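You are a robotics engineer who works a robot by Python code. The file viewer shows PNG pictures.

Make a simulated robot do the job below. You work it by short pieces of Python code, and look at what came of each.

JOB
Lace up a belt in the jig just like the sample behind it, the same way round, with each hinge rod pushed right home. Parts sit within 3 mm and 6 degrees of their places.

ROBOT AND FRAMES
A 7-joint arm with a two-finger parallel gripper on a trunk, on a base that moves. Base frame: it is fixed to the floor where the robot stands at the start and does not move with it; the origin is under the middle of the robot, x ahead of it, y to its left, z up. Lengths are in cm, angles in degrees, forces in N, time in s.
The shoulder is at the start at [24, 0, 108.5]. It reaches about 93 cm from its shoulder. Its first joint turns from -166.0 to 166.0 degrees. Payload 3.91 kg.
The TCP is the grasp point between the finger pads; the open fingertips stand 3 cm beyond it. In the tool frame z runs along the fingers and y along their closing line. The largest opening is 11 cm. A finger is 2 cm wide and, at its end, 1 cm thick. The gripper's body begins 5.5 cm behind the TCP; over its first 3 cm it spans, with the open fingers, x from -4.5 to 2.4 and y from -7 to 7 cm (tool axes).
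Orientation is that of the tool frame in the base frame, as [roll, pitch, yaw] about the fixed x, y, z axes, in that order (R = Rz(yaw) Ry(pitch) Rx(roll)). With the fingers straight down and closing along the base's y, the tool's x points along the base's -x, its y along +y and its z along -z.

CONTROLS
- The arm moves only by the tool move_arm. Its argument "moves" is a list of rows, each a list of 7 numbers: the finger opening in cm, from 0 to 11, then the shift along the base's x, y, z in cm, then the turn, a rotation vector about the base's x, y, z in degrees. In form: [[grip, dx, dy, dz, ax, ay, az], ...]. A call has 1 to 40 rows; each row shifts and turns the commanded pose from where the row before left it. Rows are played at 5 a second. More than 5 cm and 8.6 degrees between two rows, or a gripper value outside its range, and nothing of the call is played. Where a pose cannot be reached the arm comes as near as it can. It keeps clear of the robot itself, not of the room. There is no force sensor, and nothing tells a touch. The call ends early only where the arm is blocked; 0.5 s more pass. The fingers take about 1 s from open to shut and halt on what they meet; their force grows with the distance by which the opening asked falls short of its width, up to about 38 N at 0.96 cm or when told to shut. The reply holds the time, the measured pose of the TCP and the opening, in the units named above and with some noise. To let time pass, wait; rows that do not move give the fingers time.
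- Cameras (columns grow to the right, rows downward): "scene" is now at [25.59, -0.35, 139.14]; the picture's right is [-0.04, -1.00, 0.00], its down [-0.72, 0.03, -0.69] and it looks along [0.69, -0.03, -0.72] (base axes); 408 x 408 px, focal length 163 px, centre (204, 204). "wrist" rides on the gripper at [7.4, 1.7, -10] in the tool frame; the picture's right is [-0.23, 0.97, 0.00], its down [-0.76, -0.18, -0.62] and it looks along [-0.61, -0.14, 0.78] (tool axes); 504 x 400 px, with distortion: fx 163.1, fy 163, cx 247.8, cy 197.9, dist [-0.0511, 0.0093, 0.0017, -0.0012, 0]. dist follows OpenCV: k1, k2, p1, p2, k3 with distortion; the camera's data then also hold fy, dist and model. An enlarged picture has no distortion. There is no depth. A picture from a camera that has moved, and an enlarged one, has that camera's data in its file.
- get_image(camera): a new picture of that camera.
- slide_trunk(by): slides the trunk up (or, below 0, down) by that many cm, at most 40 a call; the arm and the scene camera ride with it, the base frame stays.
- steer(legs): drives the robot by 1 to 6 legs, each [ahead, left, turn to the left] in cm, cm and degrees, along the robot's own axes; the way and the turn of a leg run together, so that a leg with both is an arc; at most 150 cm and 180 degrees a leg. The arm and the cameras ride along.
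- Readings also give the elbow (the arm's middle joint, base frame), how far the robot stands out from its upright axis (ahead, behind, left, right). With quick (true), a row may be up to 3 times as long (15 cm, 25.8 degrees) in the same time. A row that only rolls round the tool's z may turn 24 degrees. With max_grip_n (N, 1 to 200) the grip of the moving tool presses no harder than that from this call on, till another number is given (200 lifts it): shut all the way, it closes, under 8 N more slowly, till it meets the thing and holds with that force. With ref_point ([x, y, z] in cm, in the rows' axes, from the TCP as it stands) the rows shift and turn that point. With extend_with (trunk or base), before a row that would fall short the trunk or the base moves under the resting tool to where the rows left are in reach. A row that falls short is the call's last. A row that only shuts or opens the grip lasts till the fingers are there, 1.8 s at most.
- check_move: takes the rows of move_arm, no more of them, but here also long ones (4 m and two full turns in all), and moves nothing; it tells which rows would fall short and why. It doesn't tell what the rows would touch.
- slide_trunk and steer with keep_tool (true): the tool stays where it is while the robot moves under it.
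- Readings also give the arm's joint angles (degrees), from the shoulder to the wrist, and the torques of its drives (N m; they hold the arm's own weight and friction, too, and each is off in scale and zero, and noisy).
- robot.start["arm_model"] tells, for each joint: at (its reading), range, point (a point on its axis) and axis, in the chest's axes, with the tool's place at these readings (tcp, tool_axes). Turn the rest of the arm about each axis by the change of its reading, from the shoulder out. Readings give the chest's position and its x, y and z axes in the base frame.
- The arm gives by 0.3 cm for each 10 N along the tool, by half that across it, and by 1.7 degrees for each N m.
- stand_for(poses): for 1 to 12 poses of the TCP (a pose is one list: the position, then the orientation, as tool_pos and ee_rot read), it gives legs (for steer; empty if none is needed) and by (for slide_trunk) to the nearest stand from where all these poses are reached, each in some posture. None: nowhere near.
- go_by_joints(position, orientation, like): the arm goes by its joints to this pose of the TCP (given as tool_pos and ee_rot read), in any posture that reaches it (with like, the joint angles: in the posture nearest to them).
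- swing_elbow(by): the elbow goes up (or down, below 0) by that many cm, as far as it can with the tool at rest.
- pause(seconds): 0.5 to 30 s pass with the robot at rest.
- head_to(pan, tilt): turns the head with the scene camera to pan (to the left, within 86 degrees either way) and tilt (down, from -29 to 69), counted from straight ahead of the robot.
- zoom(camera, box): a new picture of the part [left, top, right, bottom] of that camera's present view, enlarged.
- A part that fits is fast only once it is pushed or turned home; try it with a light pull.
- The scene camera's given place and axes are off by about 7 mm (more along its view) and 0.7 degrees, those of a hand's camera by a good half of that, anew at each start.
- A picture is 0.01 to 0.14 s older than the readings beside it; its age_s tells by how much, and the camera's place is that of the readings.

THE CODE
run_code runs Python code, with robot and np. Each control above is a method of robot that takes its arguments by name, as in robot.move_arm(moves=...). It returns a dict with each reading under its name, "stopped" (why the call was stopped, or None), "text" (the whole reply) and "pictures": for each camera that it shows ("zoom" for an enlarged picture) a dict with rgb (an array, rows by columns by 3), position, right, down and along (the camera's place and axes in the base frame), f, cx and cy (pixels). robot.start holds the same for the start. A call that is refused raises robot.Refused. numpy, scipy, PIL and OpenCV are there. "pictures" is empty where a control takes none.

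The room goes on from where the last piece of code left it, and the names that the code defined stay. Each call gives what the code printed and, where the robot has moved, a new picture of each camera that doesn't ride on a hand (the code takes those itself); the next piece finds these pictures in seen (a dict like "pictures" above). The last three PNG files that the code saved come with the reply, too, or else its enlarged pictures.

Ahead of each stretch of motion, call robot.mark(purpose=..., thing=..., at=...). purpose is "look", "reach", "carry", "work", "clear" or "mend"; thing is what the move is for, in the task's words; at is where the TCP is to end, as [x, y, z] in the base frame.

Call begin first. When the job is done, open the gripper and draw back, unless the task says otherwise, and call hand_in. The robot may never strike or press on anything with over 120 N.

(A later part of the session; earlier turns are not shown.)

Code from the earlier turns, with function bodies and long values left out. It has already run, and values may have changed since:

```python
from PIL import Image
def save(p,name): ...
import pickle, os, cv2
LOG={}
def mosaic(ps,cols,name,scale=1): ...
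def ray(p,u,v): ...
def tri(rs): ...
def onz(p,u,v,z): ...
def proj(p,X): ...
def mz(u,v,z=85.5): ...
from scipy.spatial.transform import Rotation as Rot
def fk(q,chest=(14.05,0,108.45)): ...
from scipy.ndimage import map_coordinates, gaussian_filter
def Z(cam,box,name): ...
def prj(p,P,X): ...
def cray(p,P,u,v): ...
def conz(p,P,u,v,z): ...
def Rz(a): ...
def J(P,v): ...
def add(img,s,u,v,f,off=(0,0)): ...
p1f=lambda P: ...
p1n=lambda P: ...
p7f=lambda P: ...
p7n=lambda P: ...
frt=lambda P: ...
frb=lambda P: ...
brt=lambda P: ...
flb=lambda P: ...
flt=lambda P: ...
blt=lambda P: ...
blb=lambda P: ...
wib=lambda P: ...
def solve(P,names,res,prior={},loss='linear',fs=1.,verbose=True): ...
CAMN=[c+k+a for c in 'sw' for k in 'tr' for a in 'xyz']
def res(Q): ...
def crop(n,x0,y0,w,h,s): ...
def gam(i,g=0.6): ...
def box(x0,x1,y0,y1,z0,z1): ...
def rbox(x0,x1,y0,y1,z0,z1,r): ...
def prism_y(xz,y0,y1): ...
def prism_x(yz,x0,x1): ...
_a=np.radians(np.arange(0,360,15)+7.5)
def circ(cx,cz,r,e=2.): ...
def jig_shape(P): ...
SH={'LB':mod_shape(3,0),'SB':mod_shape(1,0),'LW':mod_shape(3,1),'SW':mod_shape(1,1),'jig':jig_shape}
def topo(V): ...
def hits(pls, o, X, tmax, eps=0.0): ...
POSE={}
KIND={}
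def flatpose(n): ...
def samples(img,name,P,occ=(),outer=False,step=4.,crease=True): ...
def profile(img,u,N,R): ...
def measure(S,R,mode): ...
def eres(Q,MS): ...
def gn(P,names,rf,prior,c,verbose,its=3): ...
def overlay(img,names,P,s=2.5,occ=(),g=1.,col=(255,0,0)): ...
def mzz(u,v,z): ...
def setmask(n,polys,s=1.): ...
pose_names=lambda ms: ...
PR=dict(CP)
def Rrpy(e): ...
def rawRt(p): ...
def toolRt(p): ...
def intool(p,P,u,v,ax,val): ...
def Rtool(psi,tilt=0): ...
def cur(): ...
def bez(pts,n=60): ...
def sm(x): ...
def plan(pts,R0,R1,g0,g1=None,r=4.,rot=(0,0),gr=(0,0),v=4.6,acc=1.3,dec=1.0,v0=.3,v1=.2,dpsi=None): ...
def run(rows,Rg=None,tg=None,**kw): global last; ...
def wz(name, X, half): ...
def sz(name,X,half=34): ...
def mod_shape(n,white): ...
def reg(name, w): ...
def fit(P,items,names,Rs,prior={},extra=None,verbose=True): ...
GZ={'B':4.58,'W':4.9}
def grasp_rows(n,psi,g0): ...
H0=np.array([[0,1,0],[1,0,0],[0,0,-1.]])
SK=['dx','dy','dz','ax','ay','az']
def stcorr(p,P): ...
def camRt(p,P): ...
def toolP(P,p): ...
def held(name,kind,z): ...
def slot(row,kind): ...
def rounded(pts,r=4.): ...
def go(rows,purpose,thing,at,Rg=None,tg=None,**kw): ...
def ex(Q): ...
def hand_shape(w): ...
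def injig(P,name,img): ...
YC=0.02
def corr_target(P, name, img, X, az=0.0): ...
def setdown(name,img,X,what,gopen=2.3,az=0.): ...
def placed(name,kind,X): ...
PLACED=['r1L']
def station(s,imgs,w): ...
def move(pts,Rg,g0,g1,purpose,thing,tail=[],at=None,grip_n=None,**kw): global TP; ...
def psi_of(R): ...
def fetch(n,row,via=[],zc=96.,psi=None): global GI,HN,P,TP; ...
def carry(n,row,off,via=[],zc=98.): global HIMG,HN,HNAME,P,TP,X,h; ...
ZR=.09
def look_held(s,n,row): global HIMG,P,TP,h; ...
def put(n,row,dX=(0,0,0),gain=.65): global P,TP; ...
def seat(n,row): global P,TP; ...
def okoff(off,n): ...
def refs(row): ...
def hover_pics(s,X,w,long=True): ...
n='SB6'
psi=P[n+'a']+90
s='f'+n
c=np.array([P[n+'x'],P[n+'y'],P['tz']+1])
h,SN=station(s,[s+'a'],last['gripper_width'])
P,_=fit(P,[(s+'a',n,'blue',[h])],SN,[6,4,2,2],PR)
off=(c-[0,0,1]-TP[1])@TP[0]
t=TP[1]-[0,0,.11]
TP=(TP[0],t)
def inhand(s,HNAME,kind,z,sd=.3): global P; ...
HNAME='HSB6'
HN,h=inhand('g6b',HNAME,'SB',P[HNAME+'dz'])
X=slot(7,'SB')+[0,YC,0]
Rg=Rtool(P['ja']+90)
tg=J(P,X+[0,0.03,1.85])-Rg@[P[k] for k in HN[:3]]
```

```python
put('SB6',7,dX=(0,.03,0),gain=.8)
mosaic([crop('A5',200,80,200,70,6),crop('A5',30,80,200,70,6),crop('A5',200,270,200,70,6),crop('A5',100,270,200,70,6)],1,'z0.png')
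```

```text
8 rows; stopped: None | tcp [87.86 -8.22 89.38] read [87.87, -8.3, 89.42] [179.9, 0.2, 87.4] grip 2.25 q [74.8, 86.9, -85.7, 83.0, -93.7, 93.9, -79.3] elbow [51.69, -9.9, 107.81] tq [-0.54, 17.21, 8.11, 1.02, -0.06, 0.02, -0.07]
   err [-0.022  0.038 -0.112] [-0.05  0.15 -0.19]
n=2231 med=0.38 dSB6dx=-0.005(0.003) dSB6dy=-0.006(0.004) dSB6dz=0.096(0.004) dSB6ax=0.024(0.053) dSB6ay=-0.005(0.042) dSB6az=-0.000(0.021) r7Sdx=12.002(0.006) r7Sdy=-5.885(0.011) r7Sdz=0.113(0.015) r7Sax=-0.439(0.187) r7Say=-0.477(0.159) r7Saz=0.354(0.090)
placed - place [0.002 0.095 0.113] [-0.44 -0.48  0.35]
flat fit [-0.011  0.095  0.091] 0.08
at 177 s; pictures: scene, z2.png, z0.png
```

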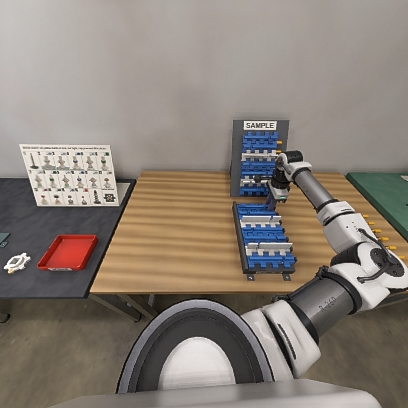

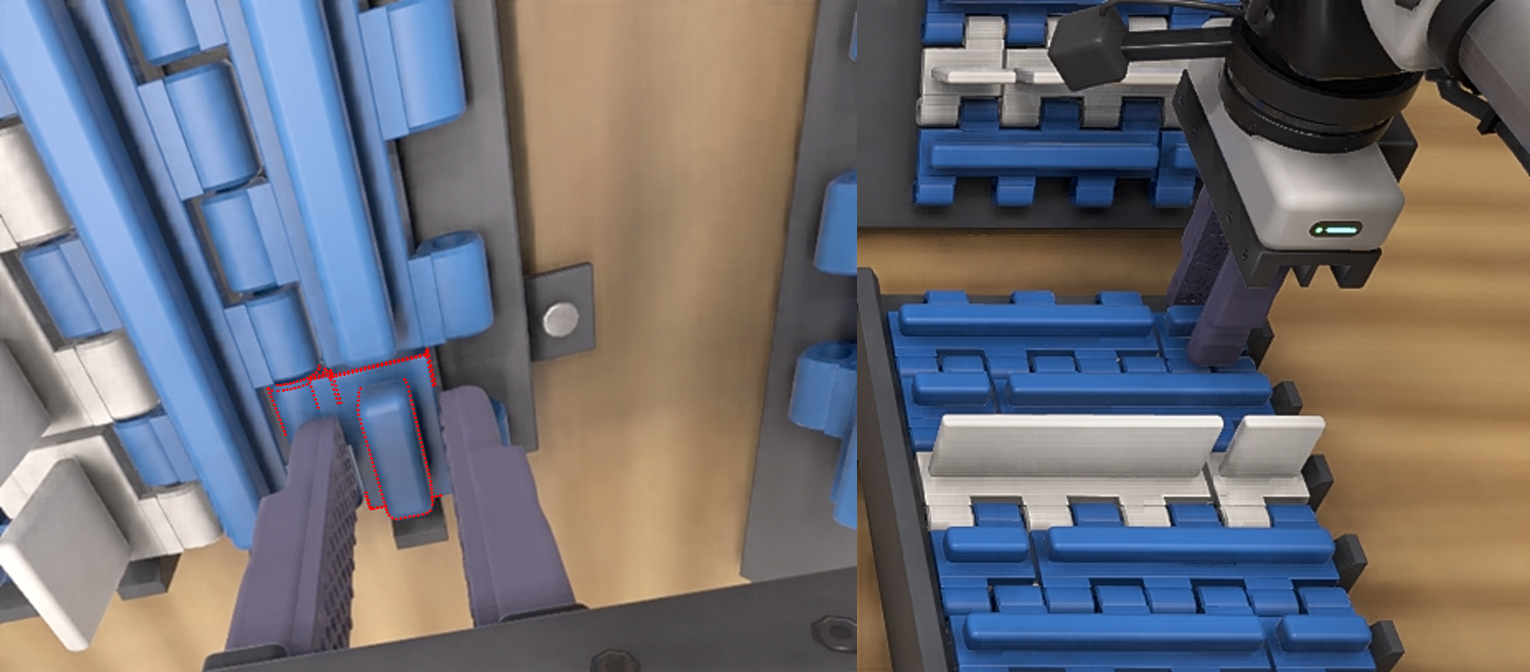

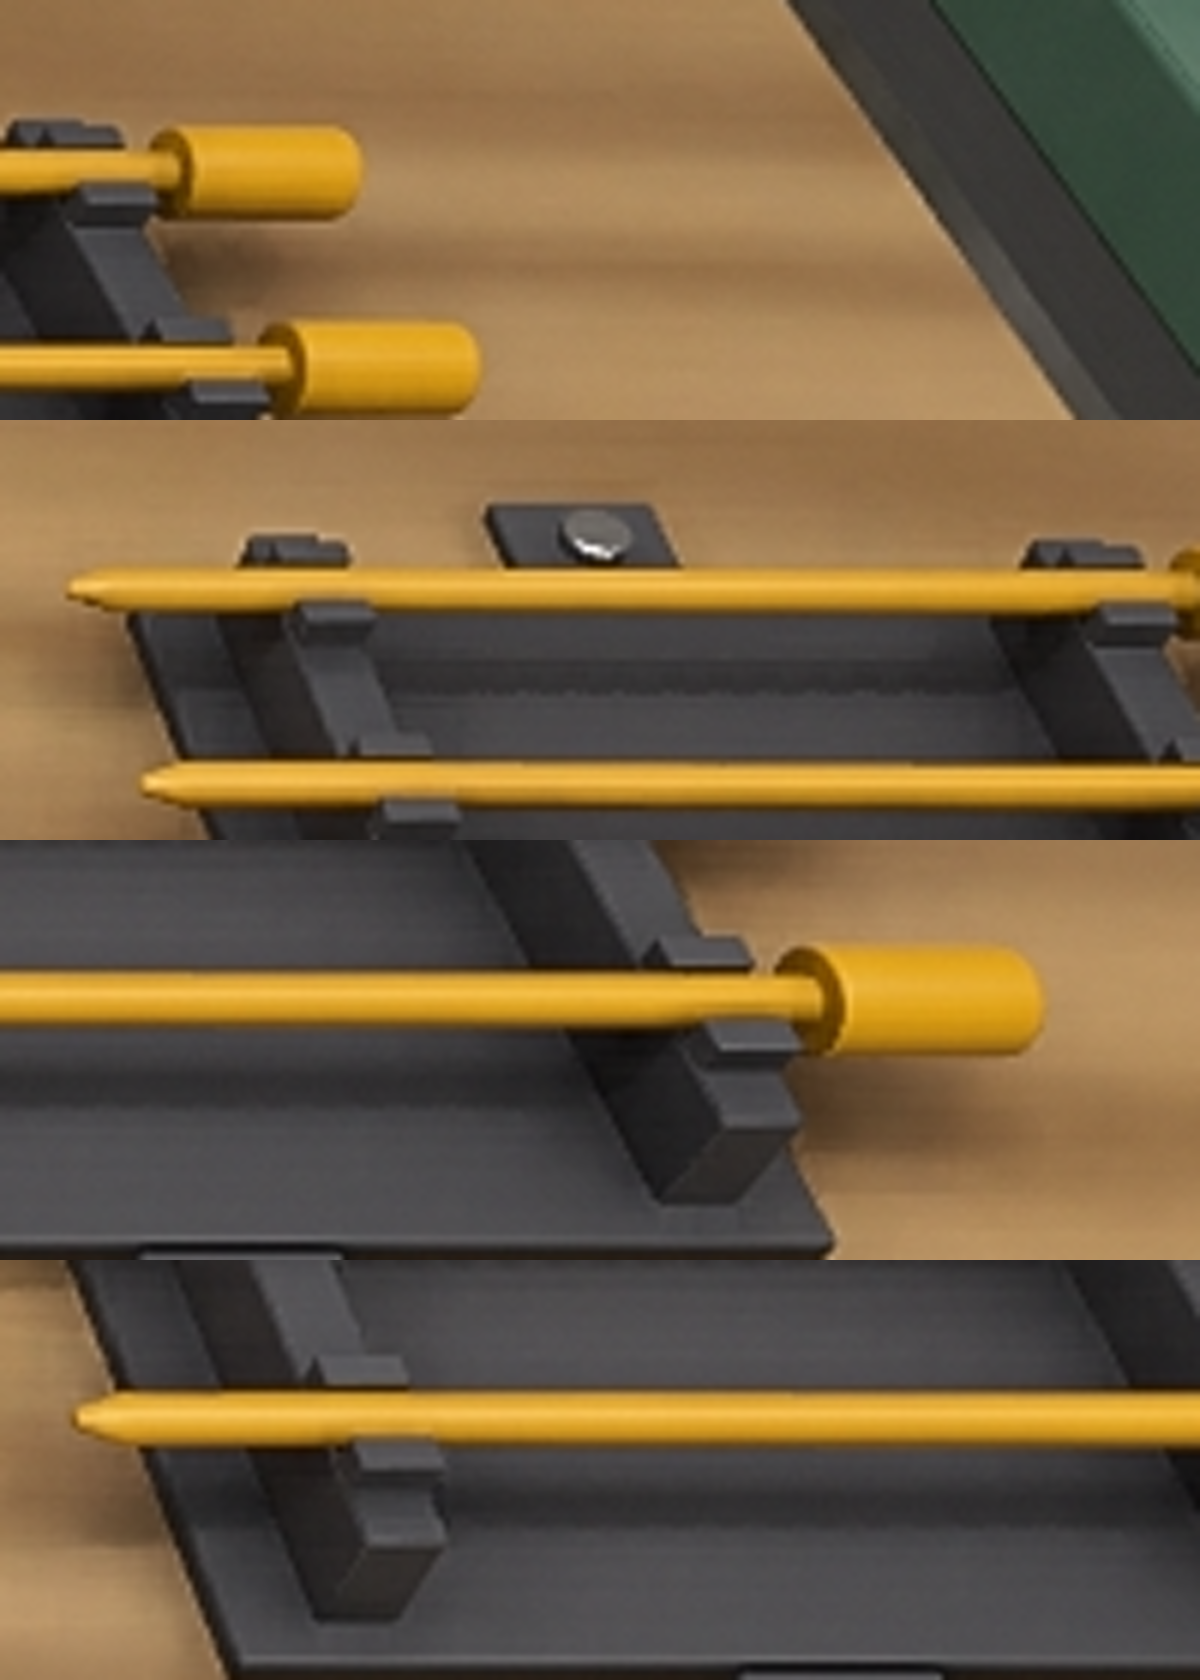

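```python
def ring(r,y): return np.c_[r*np.cos(_a)/np.cos(np.radians(5)),np.full(len(_a),y),r*np.sin(_a)/np.cos(np.radians(5))]
def rod_shape(P):
    return [np.r_[ring(P['qr'],0),ring(P['qr'],P['qL']-P['qt']),ring(P['qe'],P['qL']-.06),ring(P['qe']*.6,P['qL'])],
            np.r_[ring(P['qR']-.06,0),ring(P['qR'],-.06),ring(P['qR'],-P['qH']+.06),ring(P['qR']-.06,-P['qH'])]]
SH['rod']=rod_shape;P.update(qr=.29,qL=15.6,qt=.8,qe=.1,qR=.6,qH=2.4)
tipsA=[(283,741),(241,633),(203,532),(167,439),(135,351),(104,270)];tipsB=[(905,1070),(851,991),(803,919),(759,853),(716,791),(677,734)]
RODS=[f'q{i}' for i in range(1,7)]
def rodpose(n): return lambda P,p:(Rz(P[n+'a']),np.array([P[n+'x'],P[n+'y'],P['qz']]))
for n,a,b in zip(RODS,tipsA,tipsB):
    Xt,e=tri([cray(LOG['A5'],P,a[0]/2.5,a[1]/2.5),cray(LOG['B3'],P,(b[0]-653)/1.6,(b[1]-653)/1.6)]);print(Xt.round(2),np.round(e,3))
    o=Xt-Rz(-2.5)@[0,15.6,0];P[n+'x'],P[n+'y'],P[n+'a'],P['qz']=o[0],o[1],-2.5,Xt[2];KIND[n]='rod';POSE[n]=rodpose(n)
def measure(S,R,mode):
    s,pr=profile(S['img'],S['u'],S['N'],R);pr=gaussian_filter(pr,(0,1.2,0))
    g=pr[:,2:]-pr[:,:-2];s=s[1:-1]
    if mode=='blue': G=g[...,0]-g[...,2];th=9
    elif mode=='white': G=(g[...,0]-g[...,2])*1.0-0.25*g[...,2];th=6
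    elif mode=='yellow':
        y=200*(pr[...,0]-pr[...,2])/(pr[...,0]+pr[...,2]+30);y=.5*y+.5*(pr[...,0]-pr[...,2]);G=-(y[:,2:]-y[:,:-2]);th=5
    else: G=np.sqrt((g**2).mean(-1))*(120/(pr[:,1:-1].mean(-1)+40));th=4
    sc=G*np.exp(-.5*(s/(R*.7))**2);sc[:,[0,-1]]=-1
    pk=np.zeros_like(G,bool);pk[:,1:-1]=(G[:,1:-1]>=G[:,2:])&(G[:,1:-1]>=G[:,:-2]);sc=np.where(pk,sc,-1)
    i=sc.argmax(1).clip(1,len(s)-2);r=np.arange(len(i));a,b,c=G[r,i-1],G[r,i],G[r,i+1]
    d=s[i]+.5*np.clip(.5*(a-c)/np.minimum(a-2*b+c,-1e-6),-1,1)
    ok=(b>th)&(abs(d)<=R)&(sc[r,i]>0)
    S=dict(S);S['d']=d;S['q']=S['u']+S['N']*d[:,None];S['w']=np.clip(b/(3*th),0,1)
    for k in ('A','B','t','N','u','out','sil','d','q','w'): S[k]=S[k][ok]
    return S
iq=[(i,n,'yellow',[]) for i in ('A5','B3') for n in RODS]
QD=['qr','qL','qt','qe','qR','qH'];PR.update(qr=(.29,.05),qL=(15.6,.3),qt=(.8,.2),qe=(.1,.03),qR=(.6,.1),qH=(2.4,.3))
P,_=fit(P,iq,pose_names(RODS)+['qz']+QD,[6,4,2,2],PR)
mosaic([overlay(i,RODS,P,2.2) for i in ('A5','B3')],2,'z0.png')
for n in RODS: print(((np.array([P[n+'x'],P[n+'y'],P['qz']])-J(P,[0,0,0]))@Rz(P['ja'])).round(2))
```

```text
[ 64.48 -33.14  84.19] [0.007 0.007]
[ 68.32 -33.29  84.18] [0.003 0.003]
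[ 72.09 -33.41  84.27] [0.002 0.002]
[ 75.79 -33.49  84.38] [0.005 0.005]
[ 79.75 -33.77  84.24] [0.011 0.011]
[ 83.59 -33.95  84.19] [0.005 0.005]
n=1414 med=0.23 q1x=63.569(0.016) q1y=-48.381(0.063) q1a=-2.545(0.068) q2x=67.370(0.017) q2y=-48.533(0.065) q2a=-2.592(0.071) q3x=71.159(0.019) q3y=-48.712(0.065) q3a=-2.649(0.078) q4x=74.961(0.021) q4y=-48.867(0.068) q4a=-2.616(0.085) q5x=78.772(0.023) q5y=-49.046(0.064) q5a=-2.602(0.092) q6x=82.560(0.025) q6y=-49.230(0.065) q6a=-2.575(0.104) qz=84.535(0.022) qr=0.342(0.003) qL=15.647(0.071) qt=0.685(0.075) qe=0.104(0.026) qR=0.600(0.006) qH=2.327(0.056)
[-10.52 -47.05  -0.43]
[ -6.71 -47.04  -0.43]
[ -2.92 -47.05  -0.43]
[  0.89 -47.03  -0.43]
[  4.7  -47.05  -0.43]
[  8.49 -47.06  -0.43]
at 177 s; pictures: z0.png
```

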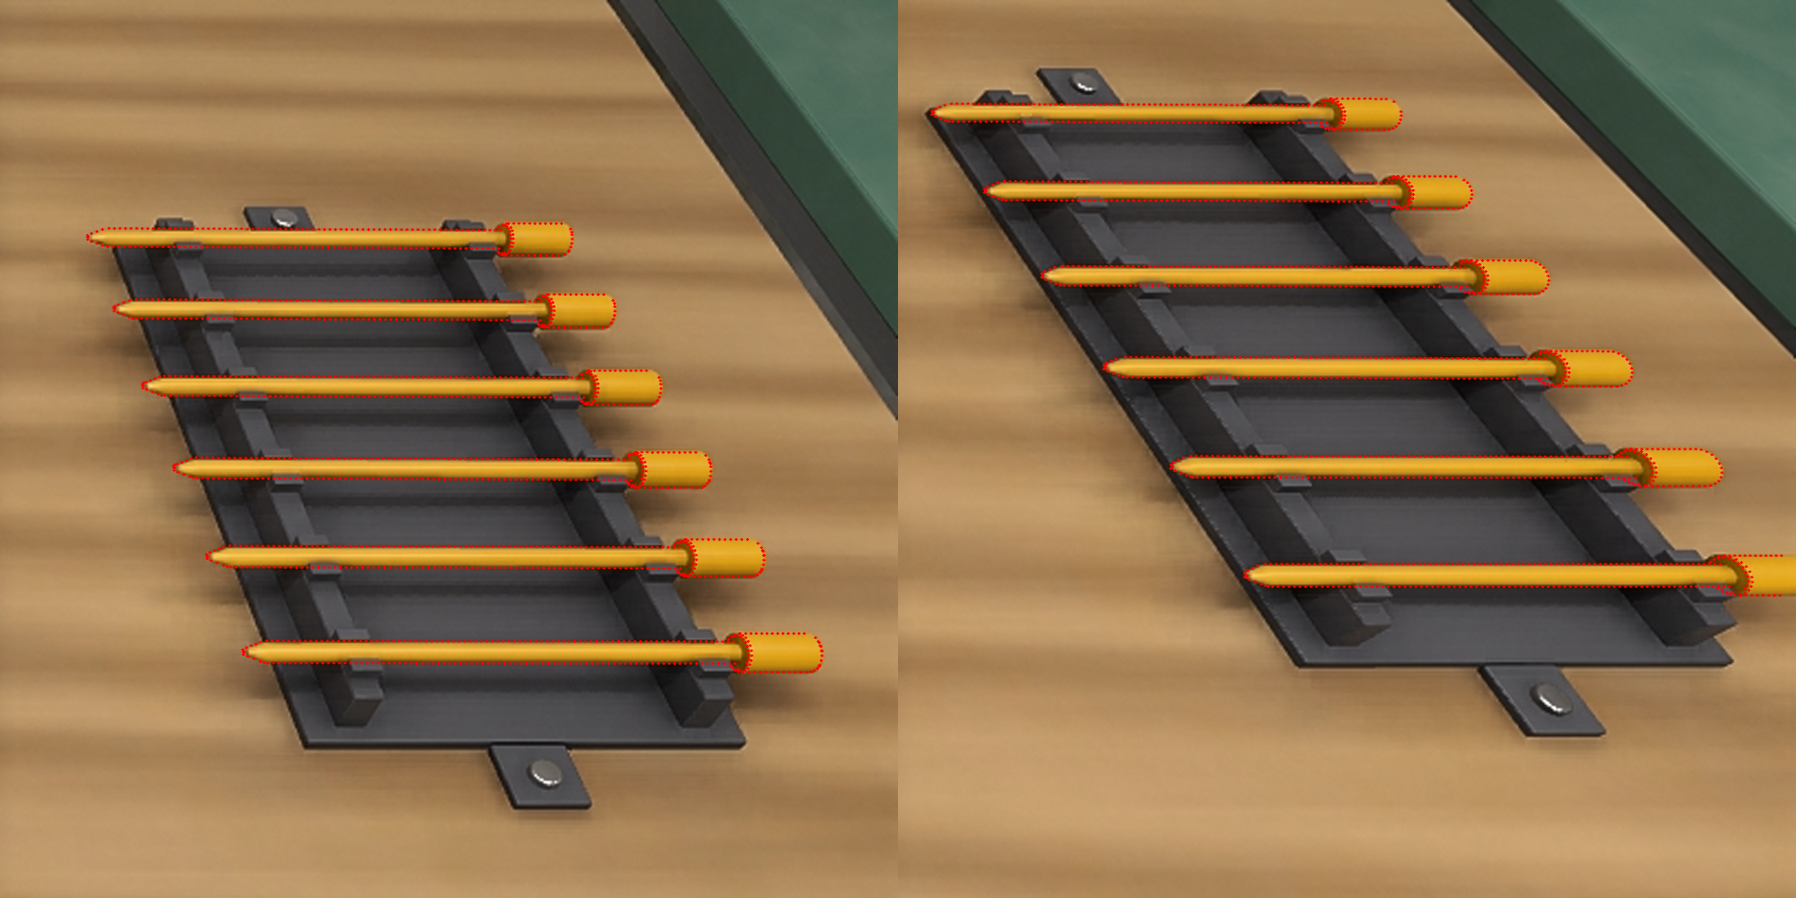

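```python
for u,v in ((978,332),(906,331),(840,165)): print(intool(LOG['h1f'],P,u/2,v/2,0,1.0).round(2))
GY=2.36;GD=1.5
def rodgrasp(n): return np.array([P[n+'x'],P[n+'y'],P['qz']+GD])-Rz(P[n+'a'])@[0,GY,0]
move([TP[1]+[0,0,4.2]],TP[0],2.3,2.3,'clear','short blue module in row 7',v=2.5,acc=.8,dec=1.)
g=rodgrasp('q6');d=g-TP[1];print(d)
robot.mark(purpose='reach',thing='hinge rod',at=[float(g[0]),float(g[1]),float(TP[1][2])])
last=robot.steer(legs=[[float(d[0]),float(d[1]),0]]);print(last['text'])
last=robot.pause(seconds=0.6)
TP=cur();print(TP[1],psi_of(TP[0]))
wz('e0a',g+[-2,4,-1.5],9);wz('e0b',g+[-10,4,-1.5],12);sz('e0s',J(P,[0,0,1]),48);sz('e0t',g+[-8,6,0])
h,SN=station('e0',['e0a','e0b','e0s','e0t'],2.3)
mosaic([overlay('e0a',RODS,P,2.2,occ=[h])],1,'z0.png');mosaic([overlay('e0s',['jig']+PLACED,P,2.2,occ=['jig']+PLACED),overlay('e0t',RODS,P,2.2)],2,'z1.png')
```

```text
[1.   3.35 0.13]
[1.   2.93 0.31]
[1.   2.9  2.78]
4 rows; stopped: None | tcp [87.77 -8.31 93.73] read [87.8, -8.21, 93.8] [179.9, 0.2, 87.4] grip 2.25 q [74.4, 91.0, -82.7, 82.3, -90.1, 97.4, -79.3] elbow [51.93, -9.8, 109.57] tq [0.06, 17.64, 8.16, 0.85, 0.04, 0.1, -0.09]
   err [-0.087 -0.084  0.055] [-0.12  0.1   0.02]
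[ -5.40509262 -43.35754453  -7.63477223]
clock: 181.7
tool_pos: [82.58, -51.16, 93.72]
ee_rot: [179.9, 0.1, 87.5]
gripper_width: 2.25
joint angles: [74.4, 90.9, -82.7, 82.3, -90.1, 97.4, -79.4]
joint torques: [-0.35, 17.34, 7.77, 0.85, -0.1, -0.02, -0.16]
elbow: [46.97, -52.84, 109.47]
trunk travel left (down, up): [-60.1, 8.2]
robot x, y, heading: [9.54, -19.41, 0.6]
stands out: [78.6, 34.0, 34.0, 40.2]
chest position: [23.61, -19.12, 108.46]
chest axes: [[1.0, 0.0037, -0.0001], [-0.0037, 1.0, 0.0004], [0.0001, -0.0004, 1.0]]
head pan, tilt: [-2.3, 46.2]
[ 82.50757302 -51.20739226  93.70582335] 87.46963640373495
at 182 s; pictures: scene, z0.png, z1.png
```

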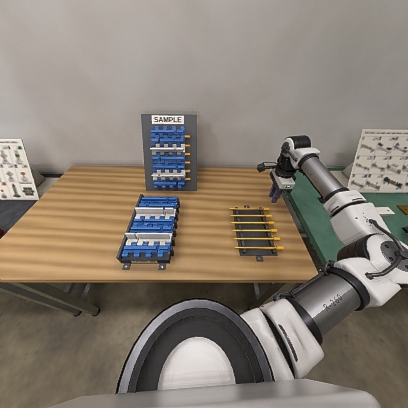

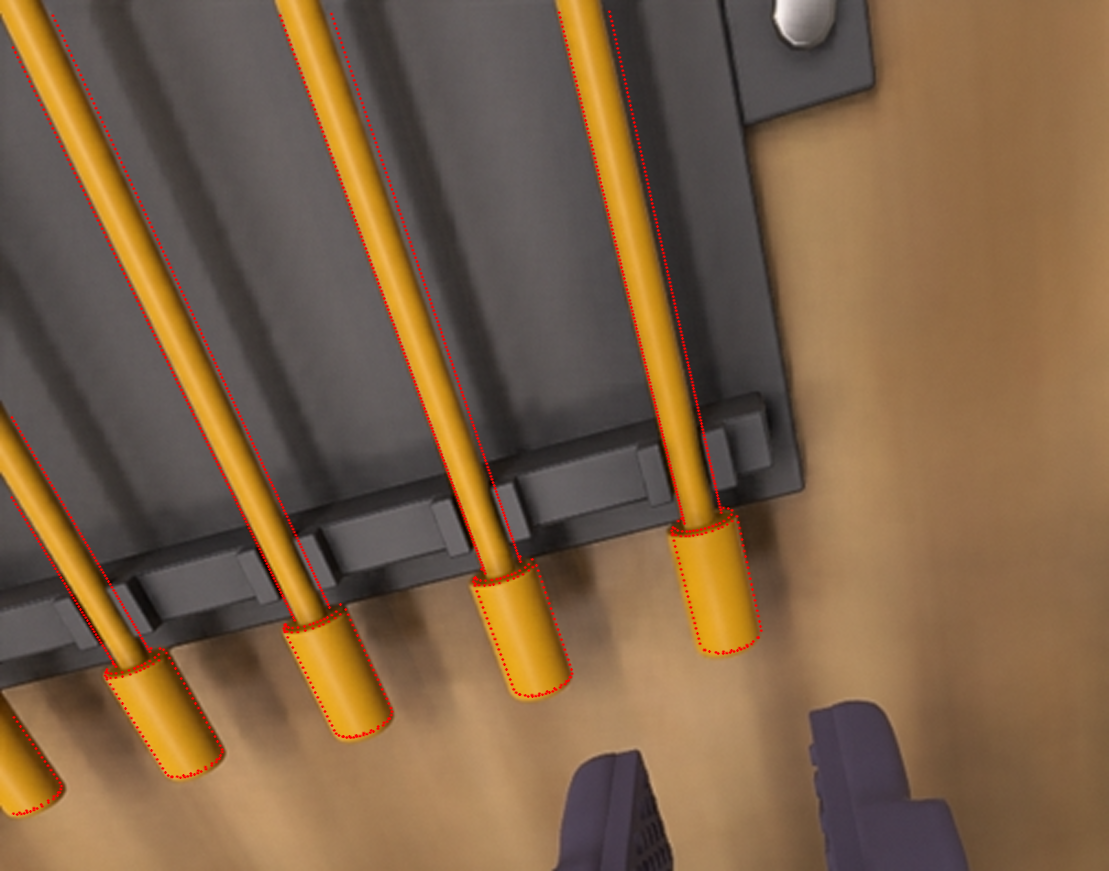

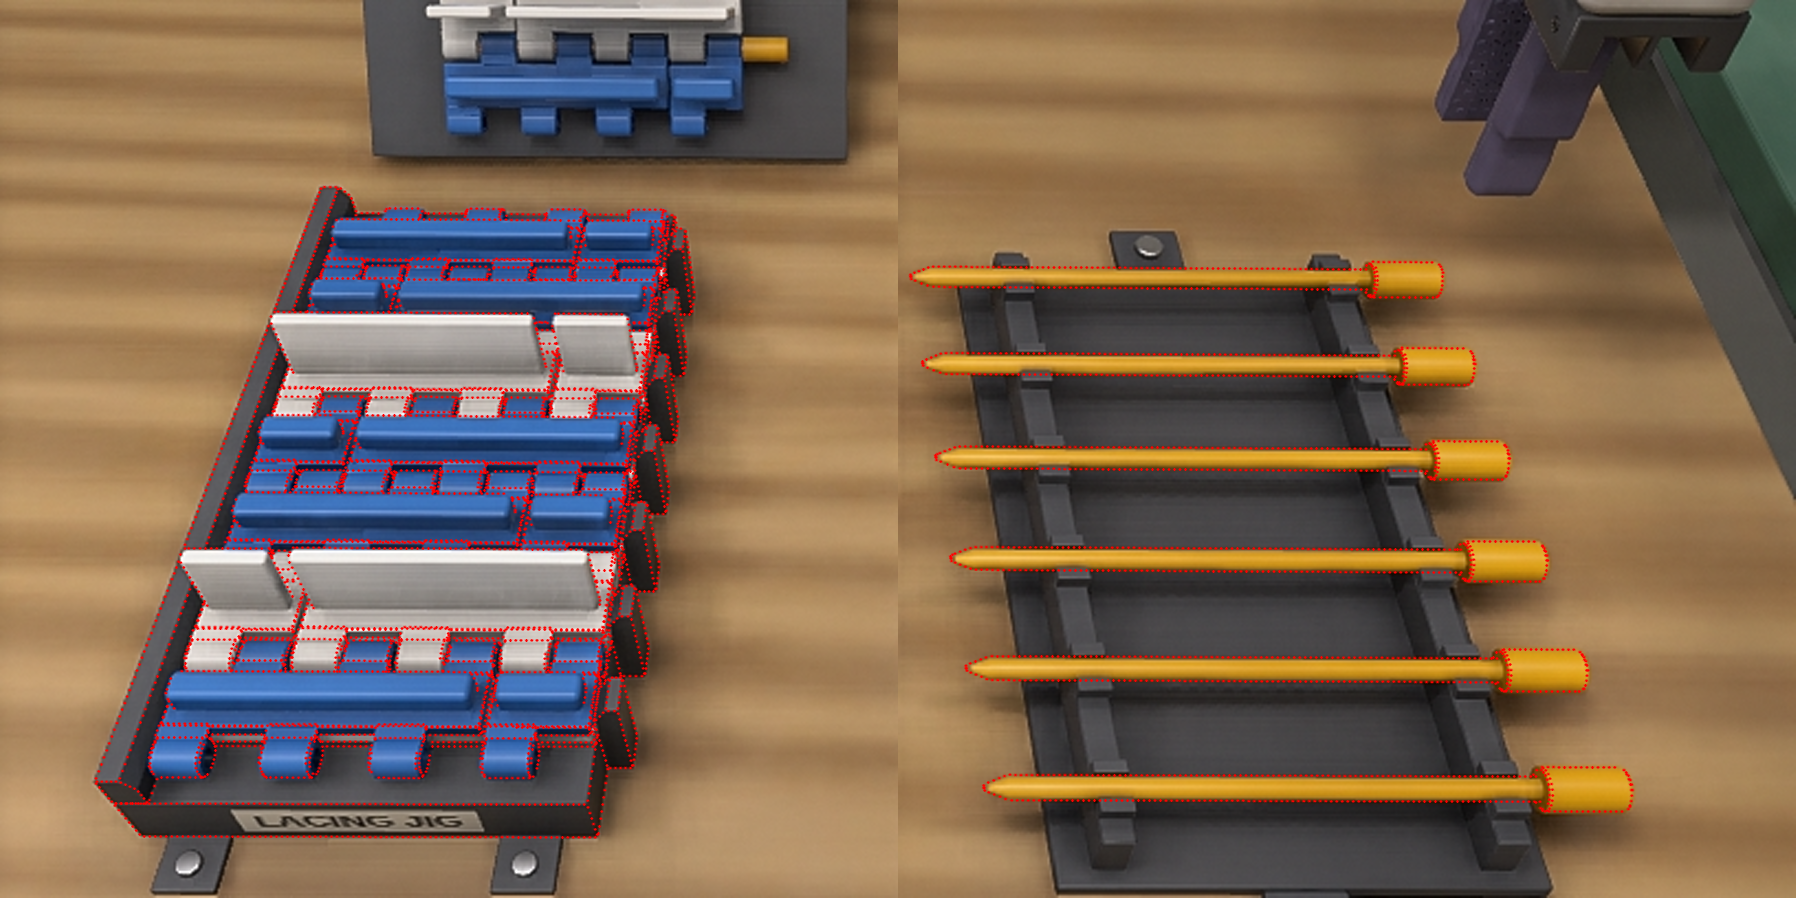

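```python
_meas=measure if '_meas' not in globals() else _meas
def measure(S,R,mode):
    S=_meas(S,R,mode);S['bk']=('yb' if LOG[S['img']]['cam']=='scene' else None) if mode=='yellow' else None;return S
def eres(Q,MS):
    vc={};r=[]
    for S in MS:
        k=KIND[S['name']]
        if k not in vc: vc[k]=np.concatenate(SH[k](Q))
        V=vc[k];p=LOG[S['img']];R,t=POSE[S['name']](Q,p)
        X=(V[S['A']]*(1-S['t'][:,None])+V[S['B']]*S['t'][:,None])@R.T+t
        r.append((((prj(p,Q,X)-S['q'])*S['N']).sum(1)+(Q[S['bk']] if S.get('bk') else 0))*S['w']*S.get('wt',1.))
    return np.concatenate(r)
P['yb']=.7;PR['yb']=(.7,.5);P['qr']=.28
wz('e0c',g+[0,3,-1.5],3.5);station('e0',['e0c'],2.3)
iq=[(i,n,'yellow',[]) for i in ('A5','B3','e0t') for n in RODS]+[(i,n,'yellow',[h]) for i in ('e0a','e0b','e0c') for n in RODS]
P,_=fit(P,iq,pose_names(RODS)+['qz','yb']+QD+SN,[6,4,2,2],PR)
TP=toolP(P,LOG['e0a'])
# check of the head camera on the jig from this stand
sz('e0u',J(P,[-7,-4,1]));sz('e0v',J(P,[7,-4,1]));reg('e0u',2.3);reg('e0v',2.3)
md=lambda m:'blue' if KIND[m][1]=='B' else 'any'
ij=[(i,'jig','any',PLACED) for i in ('e0u','e0v')]+[(i,m,md(m),PLACED+['jig']) for i in ('e0u','e0v') for m in PLACED]
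Q,_=fit(P,ij,['jx','jy','ja'],[3,2]);print([round(P[k],3) for k in ('jx','jy','jz','ja')])
# hole outline on a close picture
im=cv2.resize(gam(LOG['g6b']['rgb'],.7),None,fx=4,fy=4,interpolation=cv2.INTER_CUBIC);R,t=POSE['HSB6'](P,LOG['g6b'])
for rr,col in ((.35,(255,0,0)),(.28,(255,255,0))):
    c=circ(-P['kx'],P['kr'],rr,2.7 if rr>.3 else 2);uv=prj(LOG['g6b'],P,np.c_[c[:,0],np.full(len(c),1+P['kw']),c[:,1]]@R.T+t)*4
    for u in uv: cv2.circle(im,(int(u[0]),int(u[1])),1,col,-1)
mosaic([overlay('e0c',RODS,P,2.,occ=[h]),im[300:1000,200:900]],2,'z0.png')
```

```text
n=4624 med=0.20 q1x=63.590(0.013) q1y=-48.296(0.024) q1a=-2.428(0.053) q2x=67.380(0.013) q2y=-48.467(0.023) q2a=-2.525(0.050) q3x=71.174(0.014) q3y=-48.633(0.022) q3a=-2.557(0.048) q4x=74.969(0.015) q4y=-48.802(0.022) q4a=-2.600(0.046) q5x=78.775(0.017) q5y=-48.954(0.020) q5a=-2.545(0.041) q6x=82.560(0.019) q6y=-49.117(0.021) q6a=-2.562(0.046) qz=84.540(0.019) yb=0.499(0.029) qr=0.291(0.001) qL=15.490(0.051) qt=0.630(0.071) qe=0.104(0.024) qR=0.620(0.002) qH=2.367(0.008) e0dx=0.101(0.020) e0dy=0.102(0.025) e0dz=0.040(0.027) e0ax=0.179(0.067) e0ay=0.133(0.063) e0az=0.054(0.043)
n=3284 med=0.41 jx=76.100(0.003) jy=-1.851(0.002) ja=-2.475(0.015)
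[76.154, -1.839, 84.969, -2.533]
at 182 s; pictures: none, as the robot has not moved
```

View /workdir/runs/start0/z0.png

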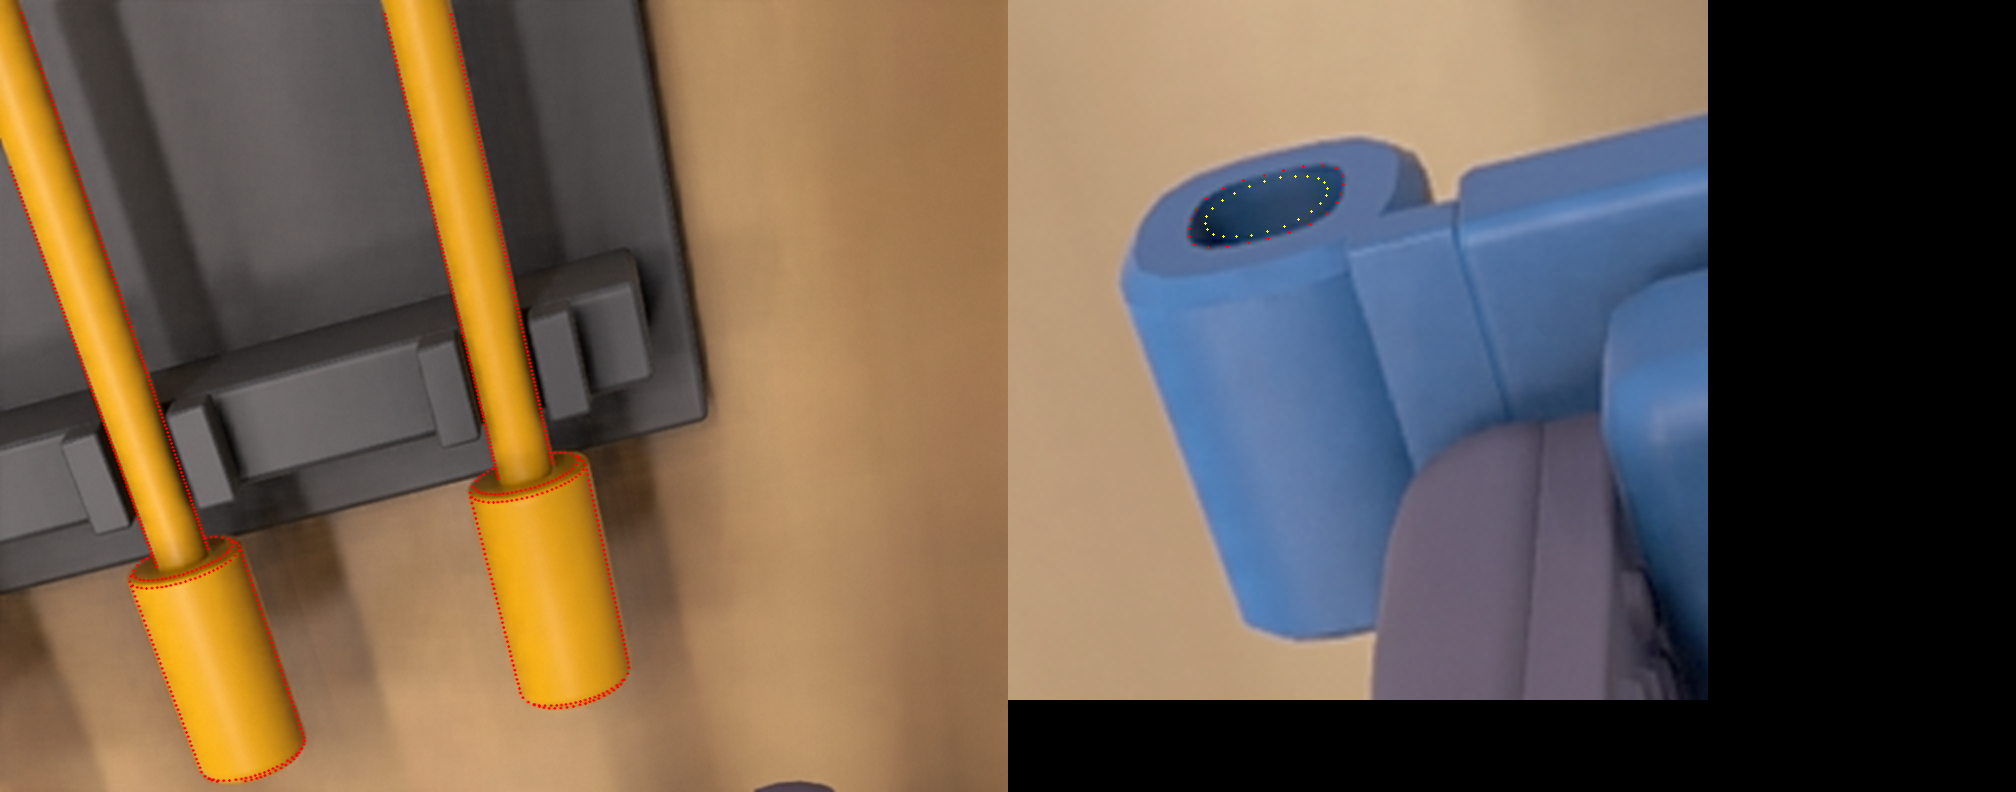

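```python
Pold=dict(P)
SC=[c for c in CAMN if c[0]=='s']
for k in SC: PR[k]=(P[k],.1 if k[1]=='t' else .05)
for n in RODS:
    for k,sd in zip('xya',(.05,.05,.05)): PR[n+k]=(P[n+k],sd)
PR['qz']=(P['qz'],.03);PR['qL']=(P['qL'],.05)
iq2=[it for it in iq if it[0] not in('A5','B3')]
P,_=fit(P,ij+iq2,SC+pose_names(RODS)+['qz','qL']+SN,[3,2],PR);TP=toolP(P,LOG['e0a'])
RL=list(RODS);GY=2.33
def rod_look(s,n):
    global P,TP
    g=np.array([P[n+'x'],P[n+'y'],P['qz']])
    wz(s+'a',g+[0,2,0],6);wz(s+'b',g+[-3,3,0],13);h,SN=station(s,[s+'a',s+'b'],last['gripper_width'])
    P,_=fit(P,[(s+i,m,'yellow',[h]) for i in 'ab' for m in RL],SN,[6,4,2,2],PR);TP=toolP(P,LOG[s+'a'])
    off=(g-TP[1])@TP[0];print('shoulder in tool',off.round(2),'axis in tool',(Rz(P[n+'a'])[:,1]@TP[0]).round(4))
    mosaic([overlay(s+'a',RL,P,1.8,occ=[h])],1,'z0.png');return off
n='q6';g=rodgrasp(n)
move([g+[0,0,4.],g],Rtool(P[n+'a']+90),2.3,2.3,'reach','hinge rod',r=2,rot=(0,3),v=2.2,acc=.8,dec=.4,v1=.1)
off=rod_look('fq6',n)
```

```text
n=6456 med=0.25 stx=0.093(0.029) sty=-0.286(0.031) stz=-0.033(0.016) srx=-0.662(0.026) sry=0.971(0.023) srz=-0.015(0.017) q1x=63.581(0.014) q1y=-48.308(0.024) q1a=-2.430(0.041) q2x=67.375(0.014) q2y=-48.482(0.022) q2a=-2.532(0.039) q3x=71.171(0.014) q3y=-48.647(0.021) q3a=-2.565(0.037) q4x=74.969(0.015) q4y=-48.806(0.021) q4a=-2.609(0.035) q5x=78.775(0.016) q5y=-48.967(0.018) q5a=-2.551(0.031) q6x=82.560(0.017) q6y=-49.128(0.019) q6a=-2.569(0.033) qz=84.556(0.021) qL=15.464(0.030) e0dx=0.106(0.020) e0dy=0.090(0.023) e0dz=0.054(0.028) e0ax=0.171(0.063) e0ay=0.165(0.059) e0az=0.049(0.035)
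8 rows; stopped: None | tcp [ 82.51 -51.43  86.03] read [82.37, -51.44, 86.02] [179.9, 0.2, 87.5] grip 2.25 q [75.2, 85.5, -88.0, 82.8, -94.8, 91.5, -79.8] elbow [46.49, -53.16, 106.21] tq [-0.47, 17.24, 8.15, 0.91, -0.15, -0.04, -0.13]
   err [ 0.051  0.031 -0.027] [-0.15 -0.01  0.11]
n=1941 med=0.23 fq6dx=-0.051(0.004) fq6dy=0.028(0.010) fq6dz=0.019(0.010) fq6ax=0.054(0.055) fq6ay=-0.047(0.030) fq6az=0.023(0.030)
shoulder in tool [2.27 0.01 1.49] axis in tool [ 1.      0.0024 -0.0017]
at 184 s; pictures: scene, z0.png
```

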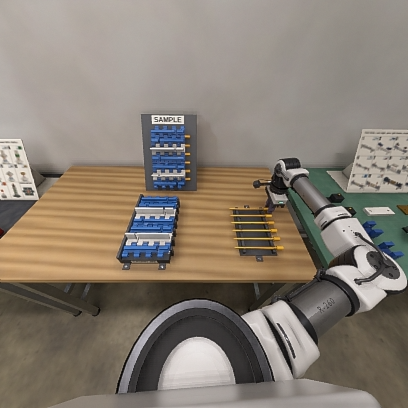

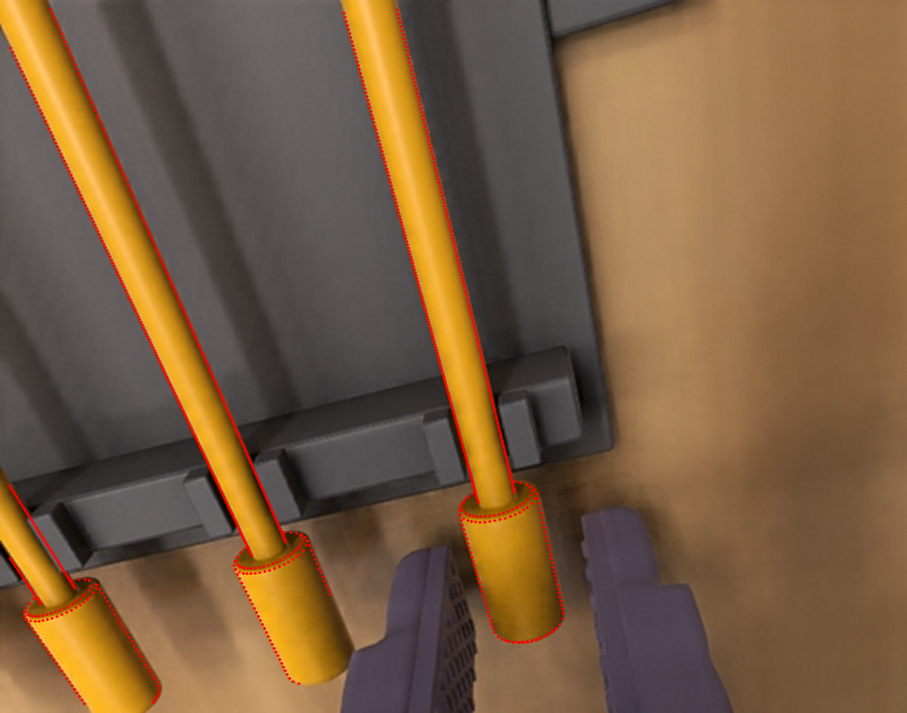

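```python
ZH=ZR+P['kr']
def rodheld(name,off,ax):
    KIND[name]='rod'
    def f(P,p):
        R,t=toolP(P,p);Rl=Rot.from_rotvec(np.radians([0,P[name+'ay'],P[name+'az']])).as_matrix()@H0
        return R@Rl,t+R@[P[name+k] for k in SK[:3]]
    POSE[name]=f
    for k,v,sd in zip(['dx','dy','dz','ay','az'],[off[0],0,off[2],-np.degrees(ax[2]),0],[.04,.03,.03,.3,.3]): P[name+k]=float(v);PR[name+k]=(float(v),sd)
    return [name+k for k in ['dx','dy','dz','ay','az']]
def hinge(k):
    # mean X of the holes of hinge k (between rows k and k+1), and Y of its outer face
    xs=[];ws=[]
    for row in (k,k+1):
        for s,w in (('L',3),('S',1)): xs.append(P[f'r{row}{s}dx']+(2 if row==k else -2));ws.append(w)
    m=f'r{k}S' if k%2 else f'r{k}L';return np.average(xs,weights=ws),P[m+'dy']-(1 if k%2 else 5)-P['kw'],xs[1 if k%2 else 0]
for k in range(1,7): print(k,np.round(hinge(k),3))
def rod_take(n,k,off,ytip=-9.7):
    global P,TP,RN,RH
    RH='H'+n;RN=rodheld(RH,off,Rz(P[n+'a'])[:,1]@TP[0]);t=TP[1]
    robot.mark(purpose='reach',thing='hinge rod',at=[float(a) for a in t]);run([[0,0,0,0,0,0,0]],max_grip_n=200)
    w=last['gripper_width'];assert 1.0<w<1.35,w
    s='g'+n;g=t+TP[0]@off;wz(s+'a',g+[0,3,0],7);h,_=station(s,[s+'a'],w)
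    P,_=fit(P,[(s+'a',RH,'yellow',[h])],RN,[5,3,2],PR)
    for key,sd in zip(RN,(.03,.015,.03,.4,.15)): PR[key]=(P[key],sd)
    RL.remove(n)
    Rl=Rot.from_rotvec(np.radians([0,P[RH+'ay'],P[RH+'az']])).as_matrix()@H0;Rg=Rz(P['ja'])@Rl.T;o=Rg@[P[x] for x in RN[:3]]
    at=lambda Y,z:J(P,[hinge(k)[0],Y-P['qL'],z])-o
    up=t+[0,0,2.9];mid=at(-12.2,ZH);mid[2]=up[2]
    move([up,mid,at(ytip-.9,ZH),at(ytip,ZH)],Rg,0,0,'carry',f'hinge rod to hinge {k}',at=at(hinge(k)[1]+P['qL'],ZH),r=[(1.6,4),(3,1),(1,.6)],rot=(3,3),v=2.4,acc=.4,dec=.3,v0=.15,v1=.1)
def rod_state(img):
    R,t=POSE[RH](P,LOG[img]);Rj,tj=POSE['jig'](P,None);sh=(t-tj)@Rj;ax=R[:,1]@Rj;return sh,sh+ax*P['qL']
def rod_pre(s,k):
    global P,TP,RIMG
    R,t=TP;g=t+R@[P[x] for x in RN[:3]];xk=hinge(k)[0]
    wz(s+'a',g+[0,3,0],7);wz(s+'b',g+[-3,0,0],13);sz(s+'s',J(P,[xk,-16,1]));sz(s+'t',J(P,[xk,-22,1]))
    h,SN=station(s,[s+i for i in 'abst'],last['gripper_width']);RIMG=s+'a'
    it=[(s+'a',RH,'yellow',[h]),(s+'b',RH,'yellow',[h])]+[(s+i,RH,'yellow',[h,'bulk','jig']+[m for m in PLACED if m[1] in(str(k),str(k+1))]) for i in 'st']+[(s+'b',m,'yellow',[h,RH]) for m in RL]
    P,MS=fit(P,it,SN+RN,[6,4,2,2],PR);TP=toolP(P,LOG[s+'a']);sh,tip=rod_state(s+'a')
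    print('shoulder - line',(sh-[xk,0,ZH]).round(3),'tip - line',(tip-[xk,0,ZH]).round(3))
    Q,_=fit(P,[(s+'s','jig','any',PLACED+[h,RH])],['jx','jy'],[2,2],verbose=False);print('jig shift in head picture',round(Q['jx']-P['jx'],3),round(Q['jy']-P['jy'],3))
    Image.fromarray(np.hstack([overlay(s+'b',[RH]+RL,P,1.8,occ=[h])[:710],overlay(s+'s',[RH,'jig'],P,1.74,occ=[h,'jig']+PLACED)[:710]][::1])).save('z1.png')
rod_take('q6',6,off)
rod_pre('pq6',6)
```

```text
1 [-10.006  -7.995 -10.044]
2 [-5.968 -7.954 -5.964]
3 [-1.963 -7.913 -2.007]
4 [ 2.033 -7.864  2.036]
5 [ 6.029 -7.955  6.024]
6 [10.007 -7.859 10.028]
1 rows; stopped: None | tcp [ 82.51 -51.43  86.02] read [82.38, -51.44, 86.02] [179.9, 0.2, 87.5] grip 1.15 q [75.2, 85.5, -88.0, 82.8, -94.8, 91.5, -79.8] elbow [46.49, -53.16, 106.21] tq [-0.15, 17.01, 8.02, 1.4, -0.04, 0.02, -0.13]
n=331 med=0.11 Hq6dx=2.272(0.021) Hq6dy=-0.018(0.005) Hq6dz=1.493(0.026) Hq6ay=-0.009(0.279) Hq6az=0.291(0.058)
17 rows; stopped: None | tcp [ 84.95 -29.76  87.22] read [84.98, -29.69, 87.19] [-179.9, -0.3, 87.6] grip 1.15 q [61.2, 86.4, -87.8, 98.1, -93.1, 92.5, -50.5] elbow [53.88, -48.51, 106.12] tq [-0.37, 15.81, 8.32, 1.19, -0.02, 0.04, -0.1]
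   err [-0.014 -0.067 -0.03 ] [ 0.24 -0.05 -0.13]
n=813 med=0.36 pq6dx=0.089(0.024) pq6dy=0.049(0.035) pq6dz=0.083(0.023) pq6ax=-0.042(0.095) pq6ay=0.020(0.081) pq6az=0.009(0.089) Hq6dx=2.255(0.017) Hq6dy=-0.012(0.004) Hq6dz=1.545(0.023) Hq6ay=-0.072(0.152) Hq6az=0.204(0.043)
shoulder - line [ 8.800e-02 -2.519e+01  9.000e-03] tip - line [ 0.098 -9.726  0.045]
jig shift in head picture 0.029 -0.011
at 189 s; pictures: scene, z1.png
```

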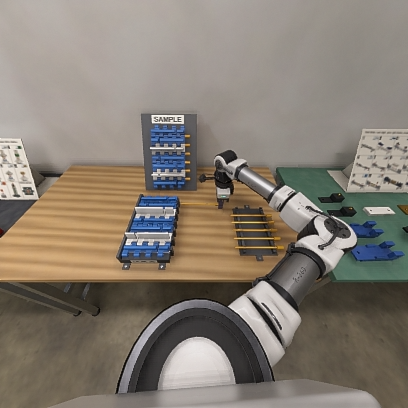

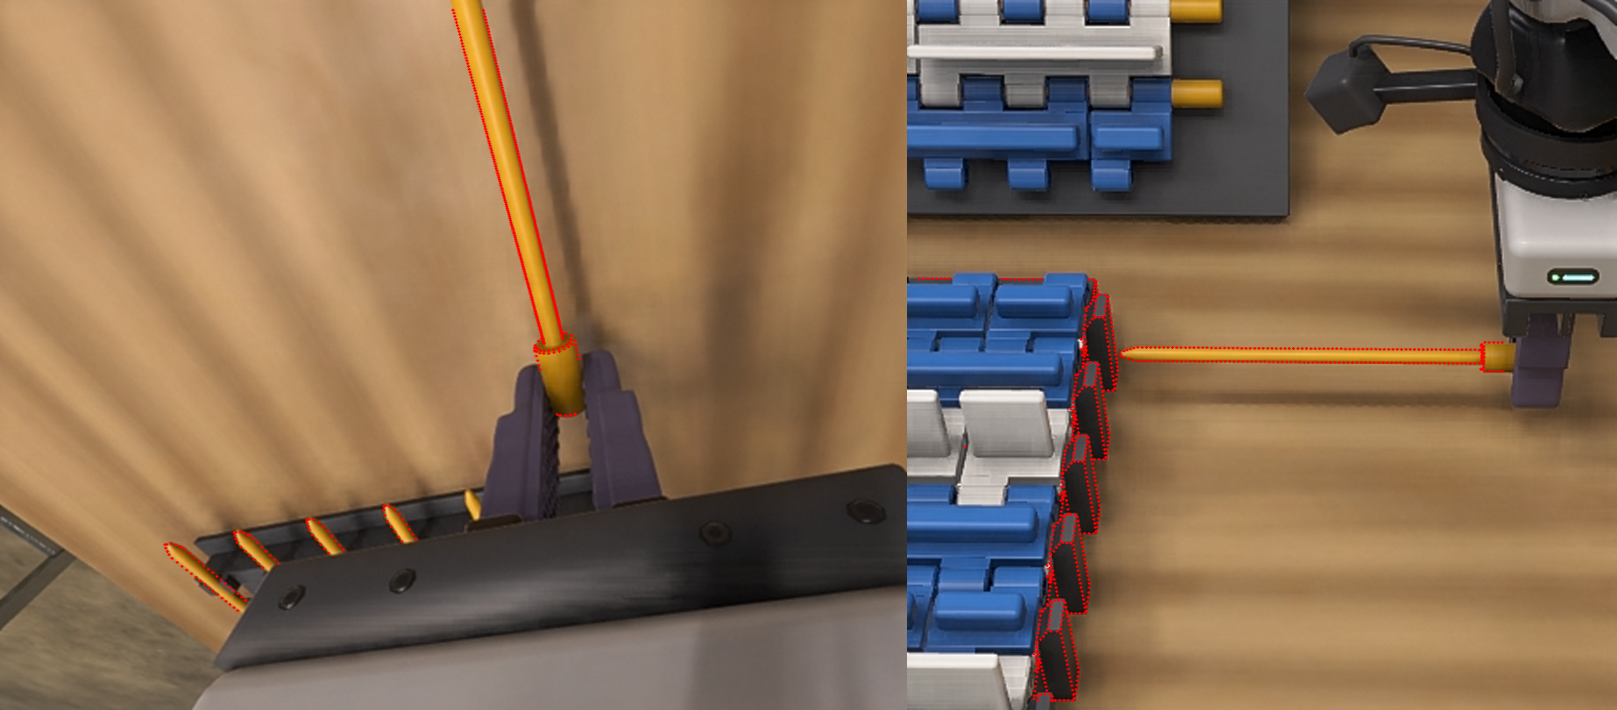

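```python
def rod_goal(k,ytip,gain=.8,dx=0.,dz=0.):
    # tool pose that puts the rod on the hinge line with its tip at ytip
    Rm,tm=POSE[RH](P,LOG[RIMG]);Rt,tt=toolP(P,LOG[RIMG]);sh,tip=rod_state(RIMG);xk=hinge(k)[0]+dx
    a=Rm[:,1];b=Rz(P['ja'])[:,1];dR=Rot.from_rotvec(np.cross(a,b)*gain*.7).as_matrix()
    tipw=tm+a*P['qL'];want=tip+gain*(np.array([xk,0,ZH+dz])-tip);want[1]=ytip
    return dR@Rt,J(P,want)+dR@(tt-tipw)
Rg,tg=rod_goal(6,hinge(6)[1]-.2,dx=.015);yv=Rz(P['ja'])[:,1]
move([tg-yv*.9,tg],Rg,0,0,'work','hinge rod into hinge 6',r=.4,rot=(0,.6),v=.6,acc=.25,dec=.15,v0=.15,v1=.1)
rod_pre('pq6b',6)
c=prj(LOG['pq6bs'],P,J(P,[10,-8,ZH])).astype(int)
im=crop('pq6bs',c[0]-35,c[1]-30,90,60,12);
cc=circ(hinge(6)[2],ZH,.345,2.7);uv=(prj(LOG['pq6bs'],P,J(P,np.c_[cc[:,0],np.full(len(cc),hinge(6)[1]),cc[:,1]]))-[c[0]-35,c[1]-30])*12
im=gam(im,.7)
for u in uv: cv2.circle(im,(int(u[0]),int(u[1])),2,(255,0,0),-1)
mosaic([im],1,'z0.png')
```

```text
5 rows; stopped: None | tcp [ 85.02 -28.03  87.14] read [85.06, -28.19, 87.16] [-179.9, -0.3, 87.5] grip 1.15 q [59.7, 85.4, -87.5, 98.8, -94.0, 93.0, -48.4] elbow [54.91, -48.26, 106.01] tq [-0.23, 15.48, 8.15, 1.17, -0.01, -0.01, -0.06]
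   err [-0.04   0.012 -0.15 ] [ 0.1  -0.08 -0.17]
n=780 med=0.35 pq6bdx=0.037(0.028) pq6bdy=0.011(0.039) pq6bdz=0.131(0.026) pq6bax=0.007(0.096) pq6bay=0.046(0.086) pq6baz=0.033(0.091) Hq6dx=2.253(0.018) Hq6dy=-0.016(0.004) Hq6dz=1.552(0.023) Hq6ay=-0.065(0.155) Hq6az=0.207(0.043)
shoulder - line [  0.025 -23.499  -0.028] tip - line [ 0.068 -8.035  0.018]
jig shift in head picture 0.024 -0.009
at 190 s; pictures: scene, z1.png, z0.png
```

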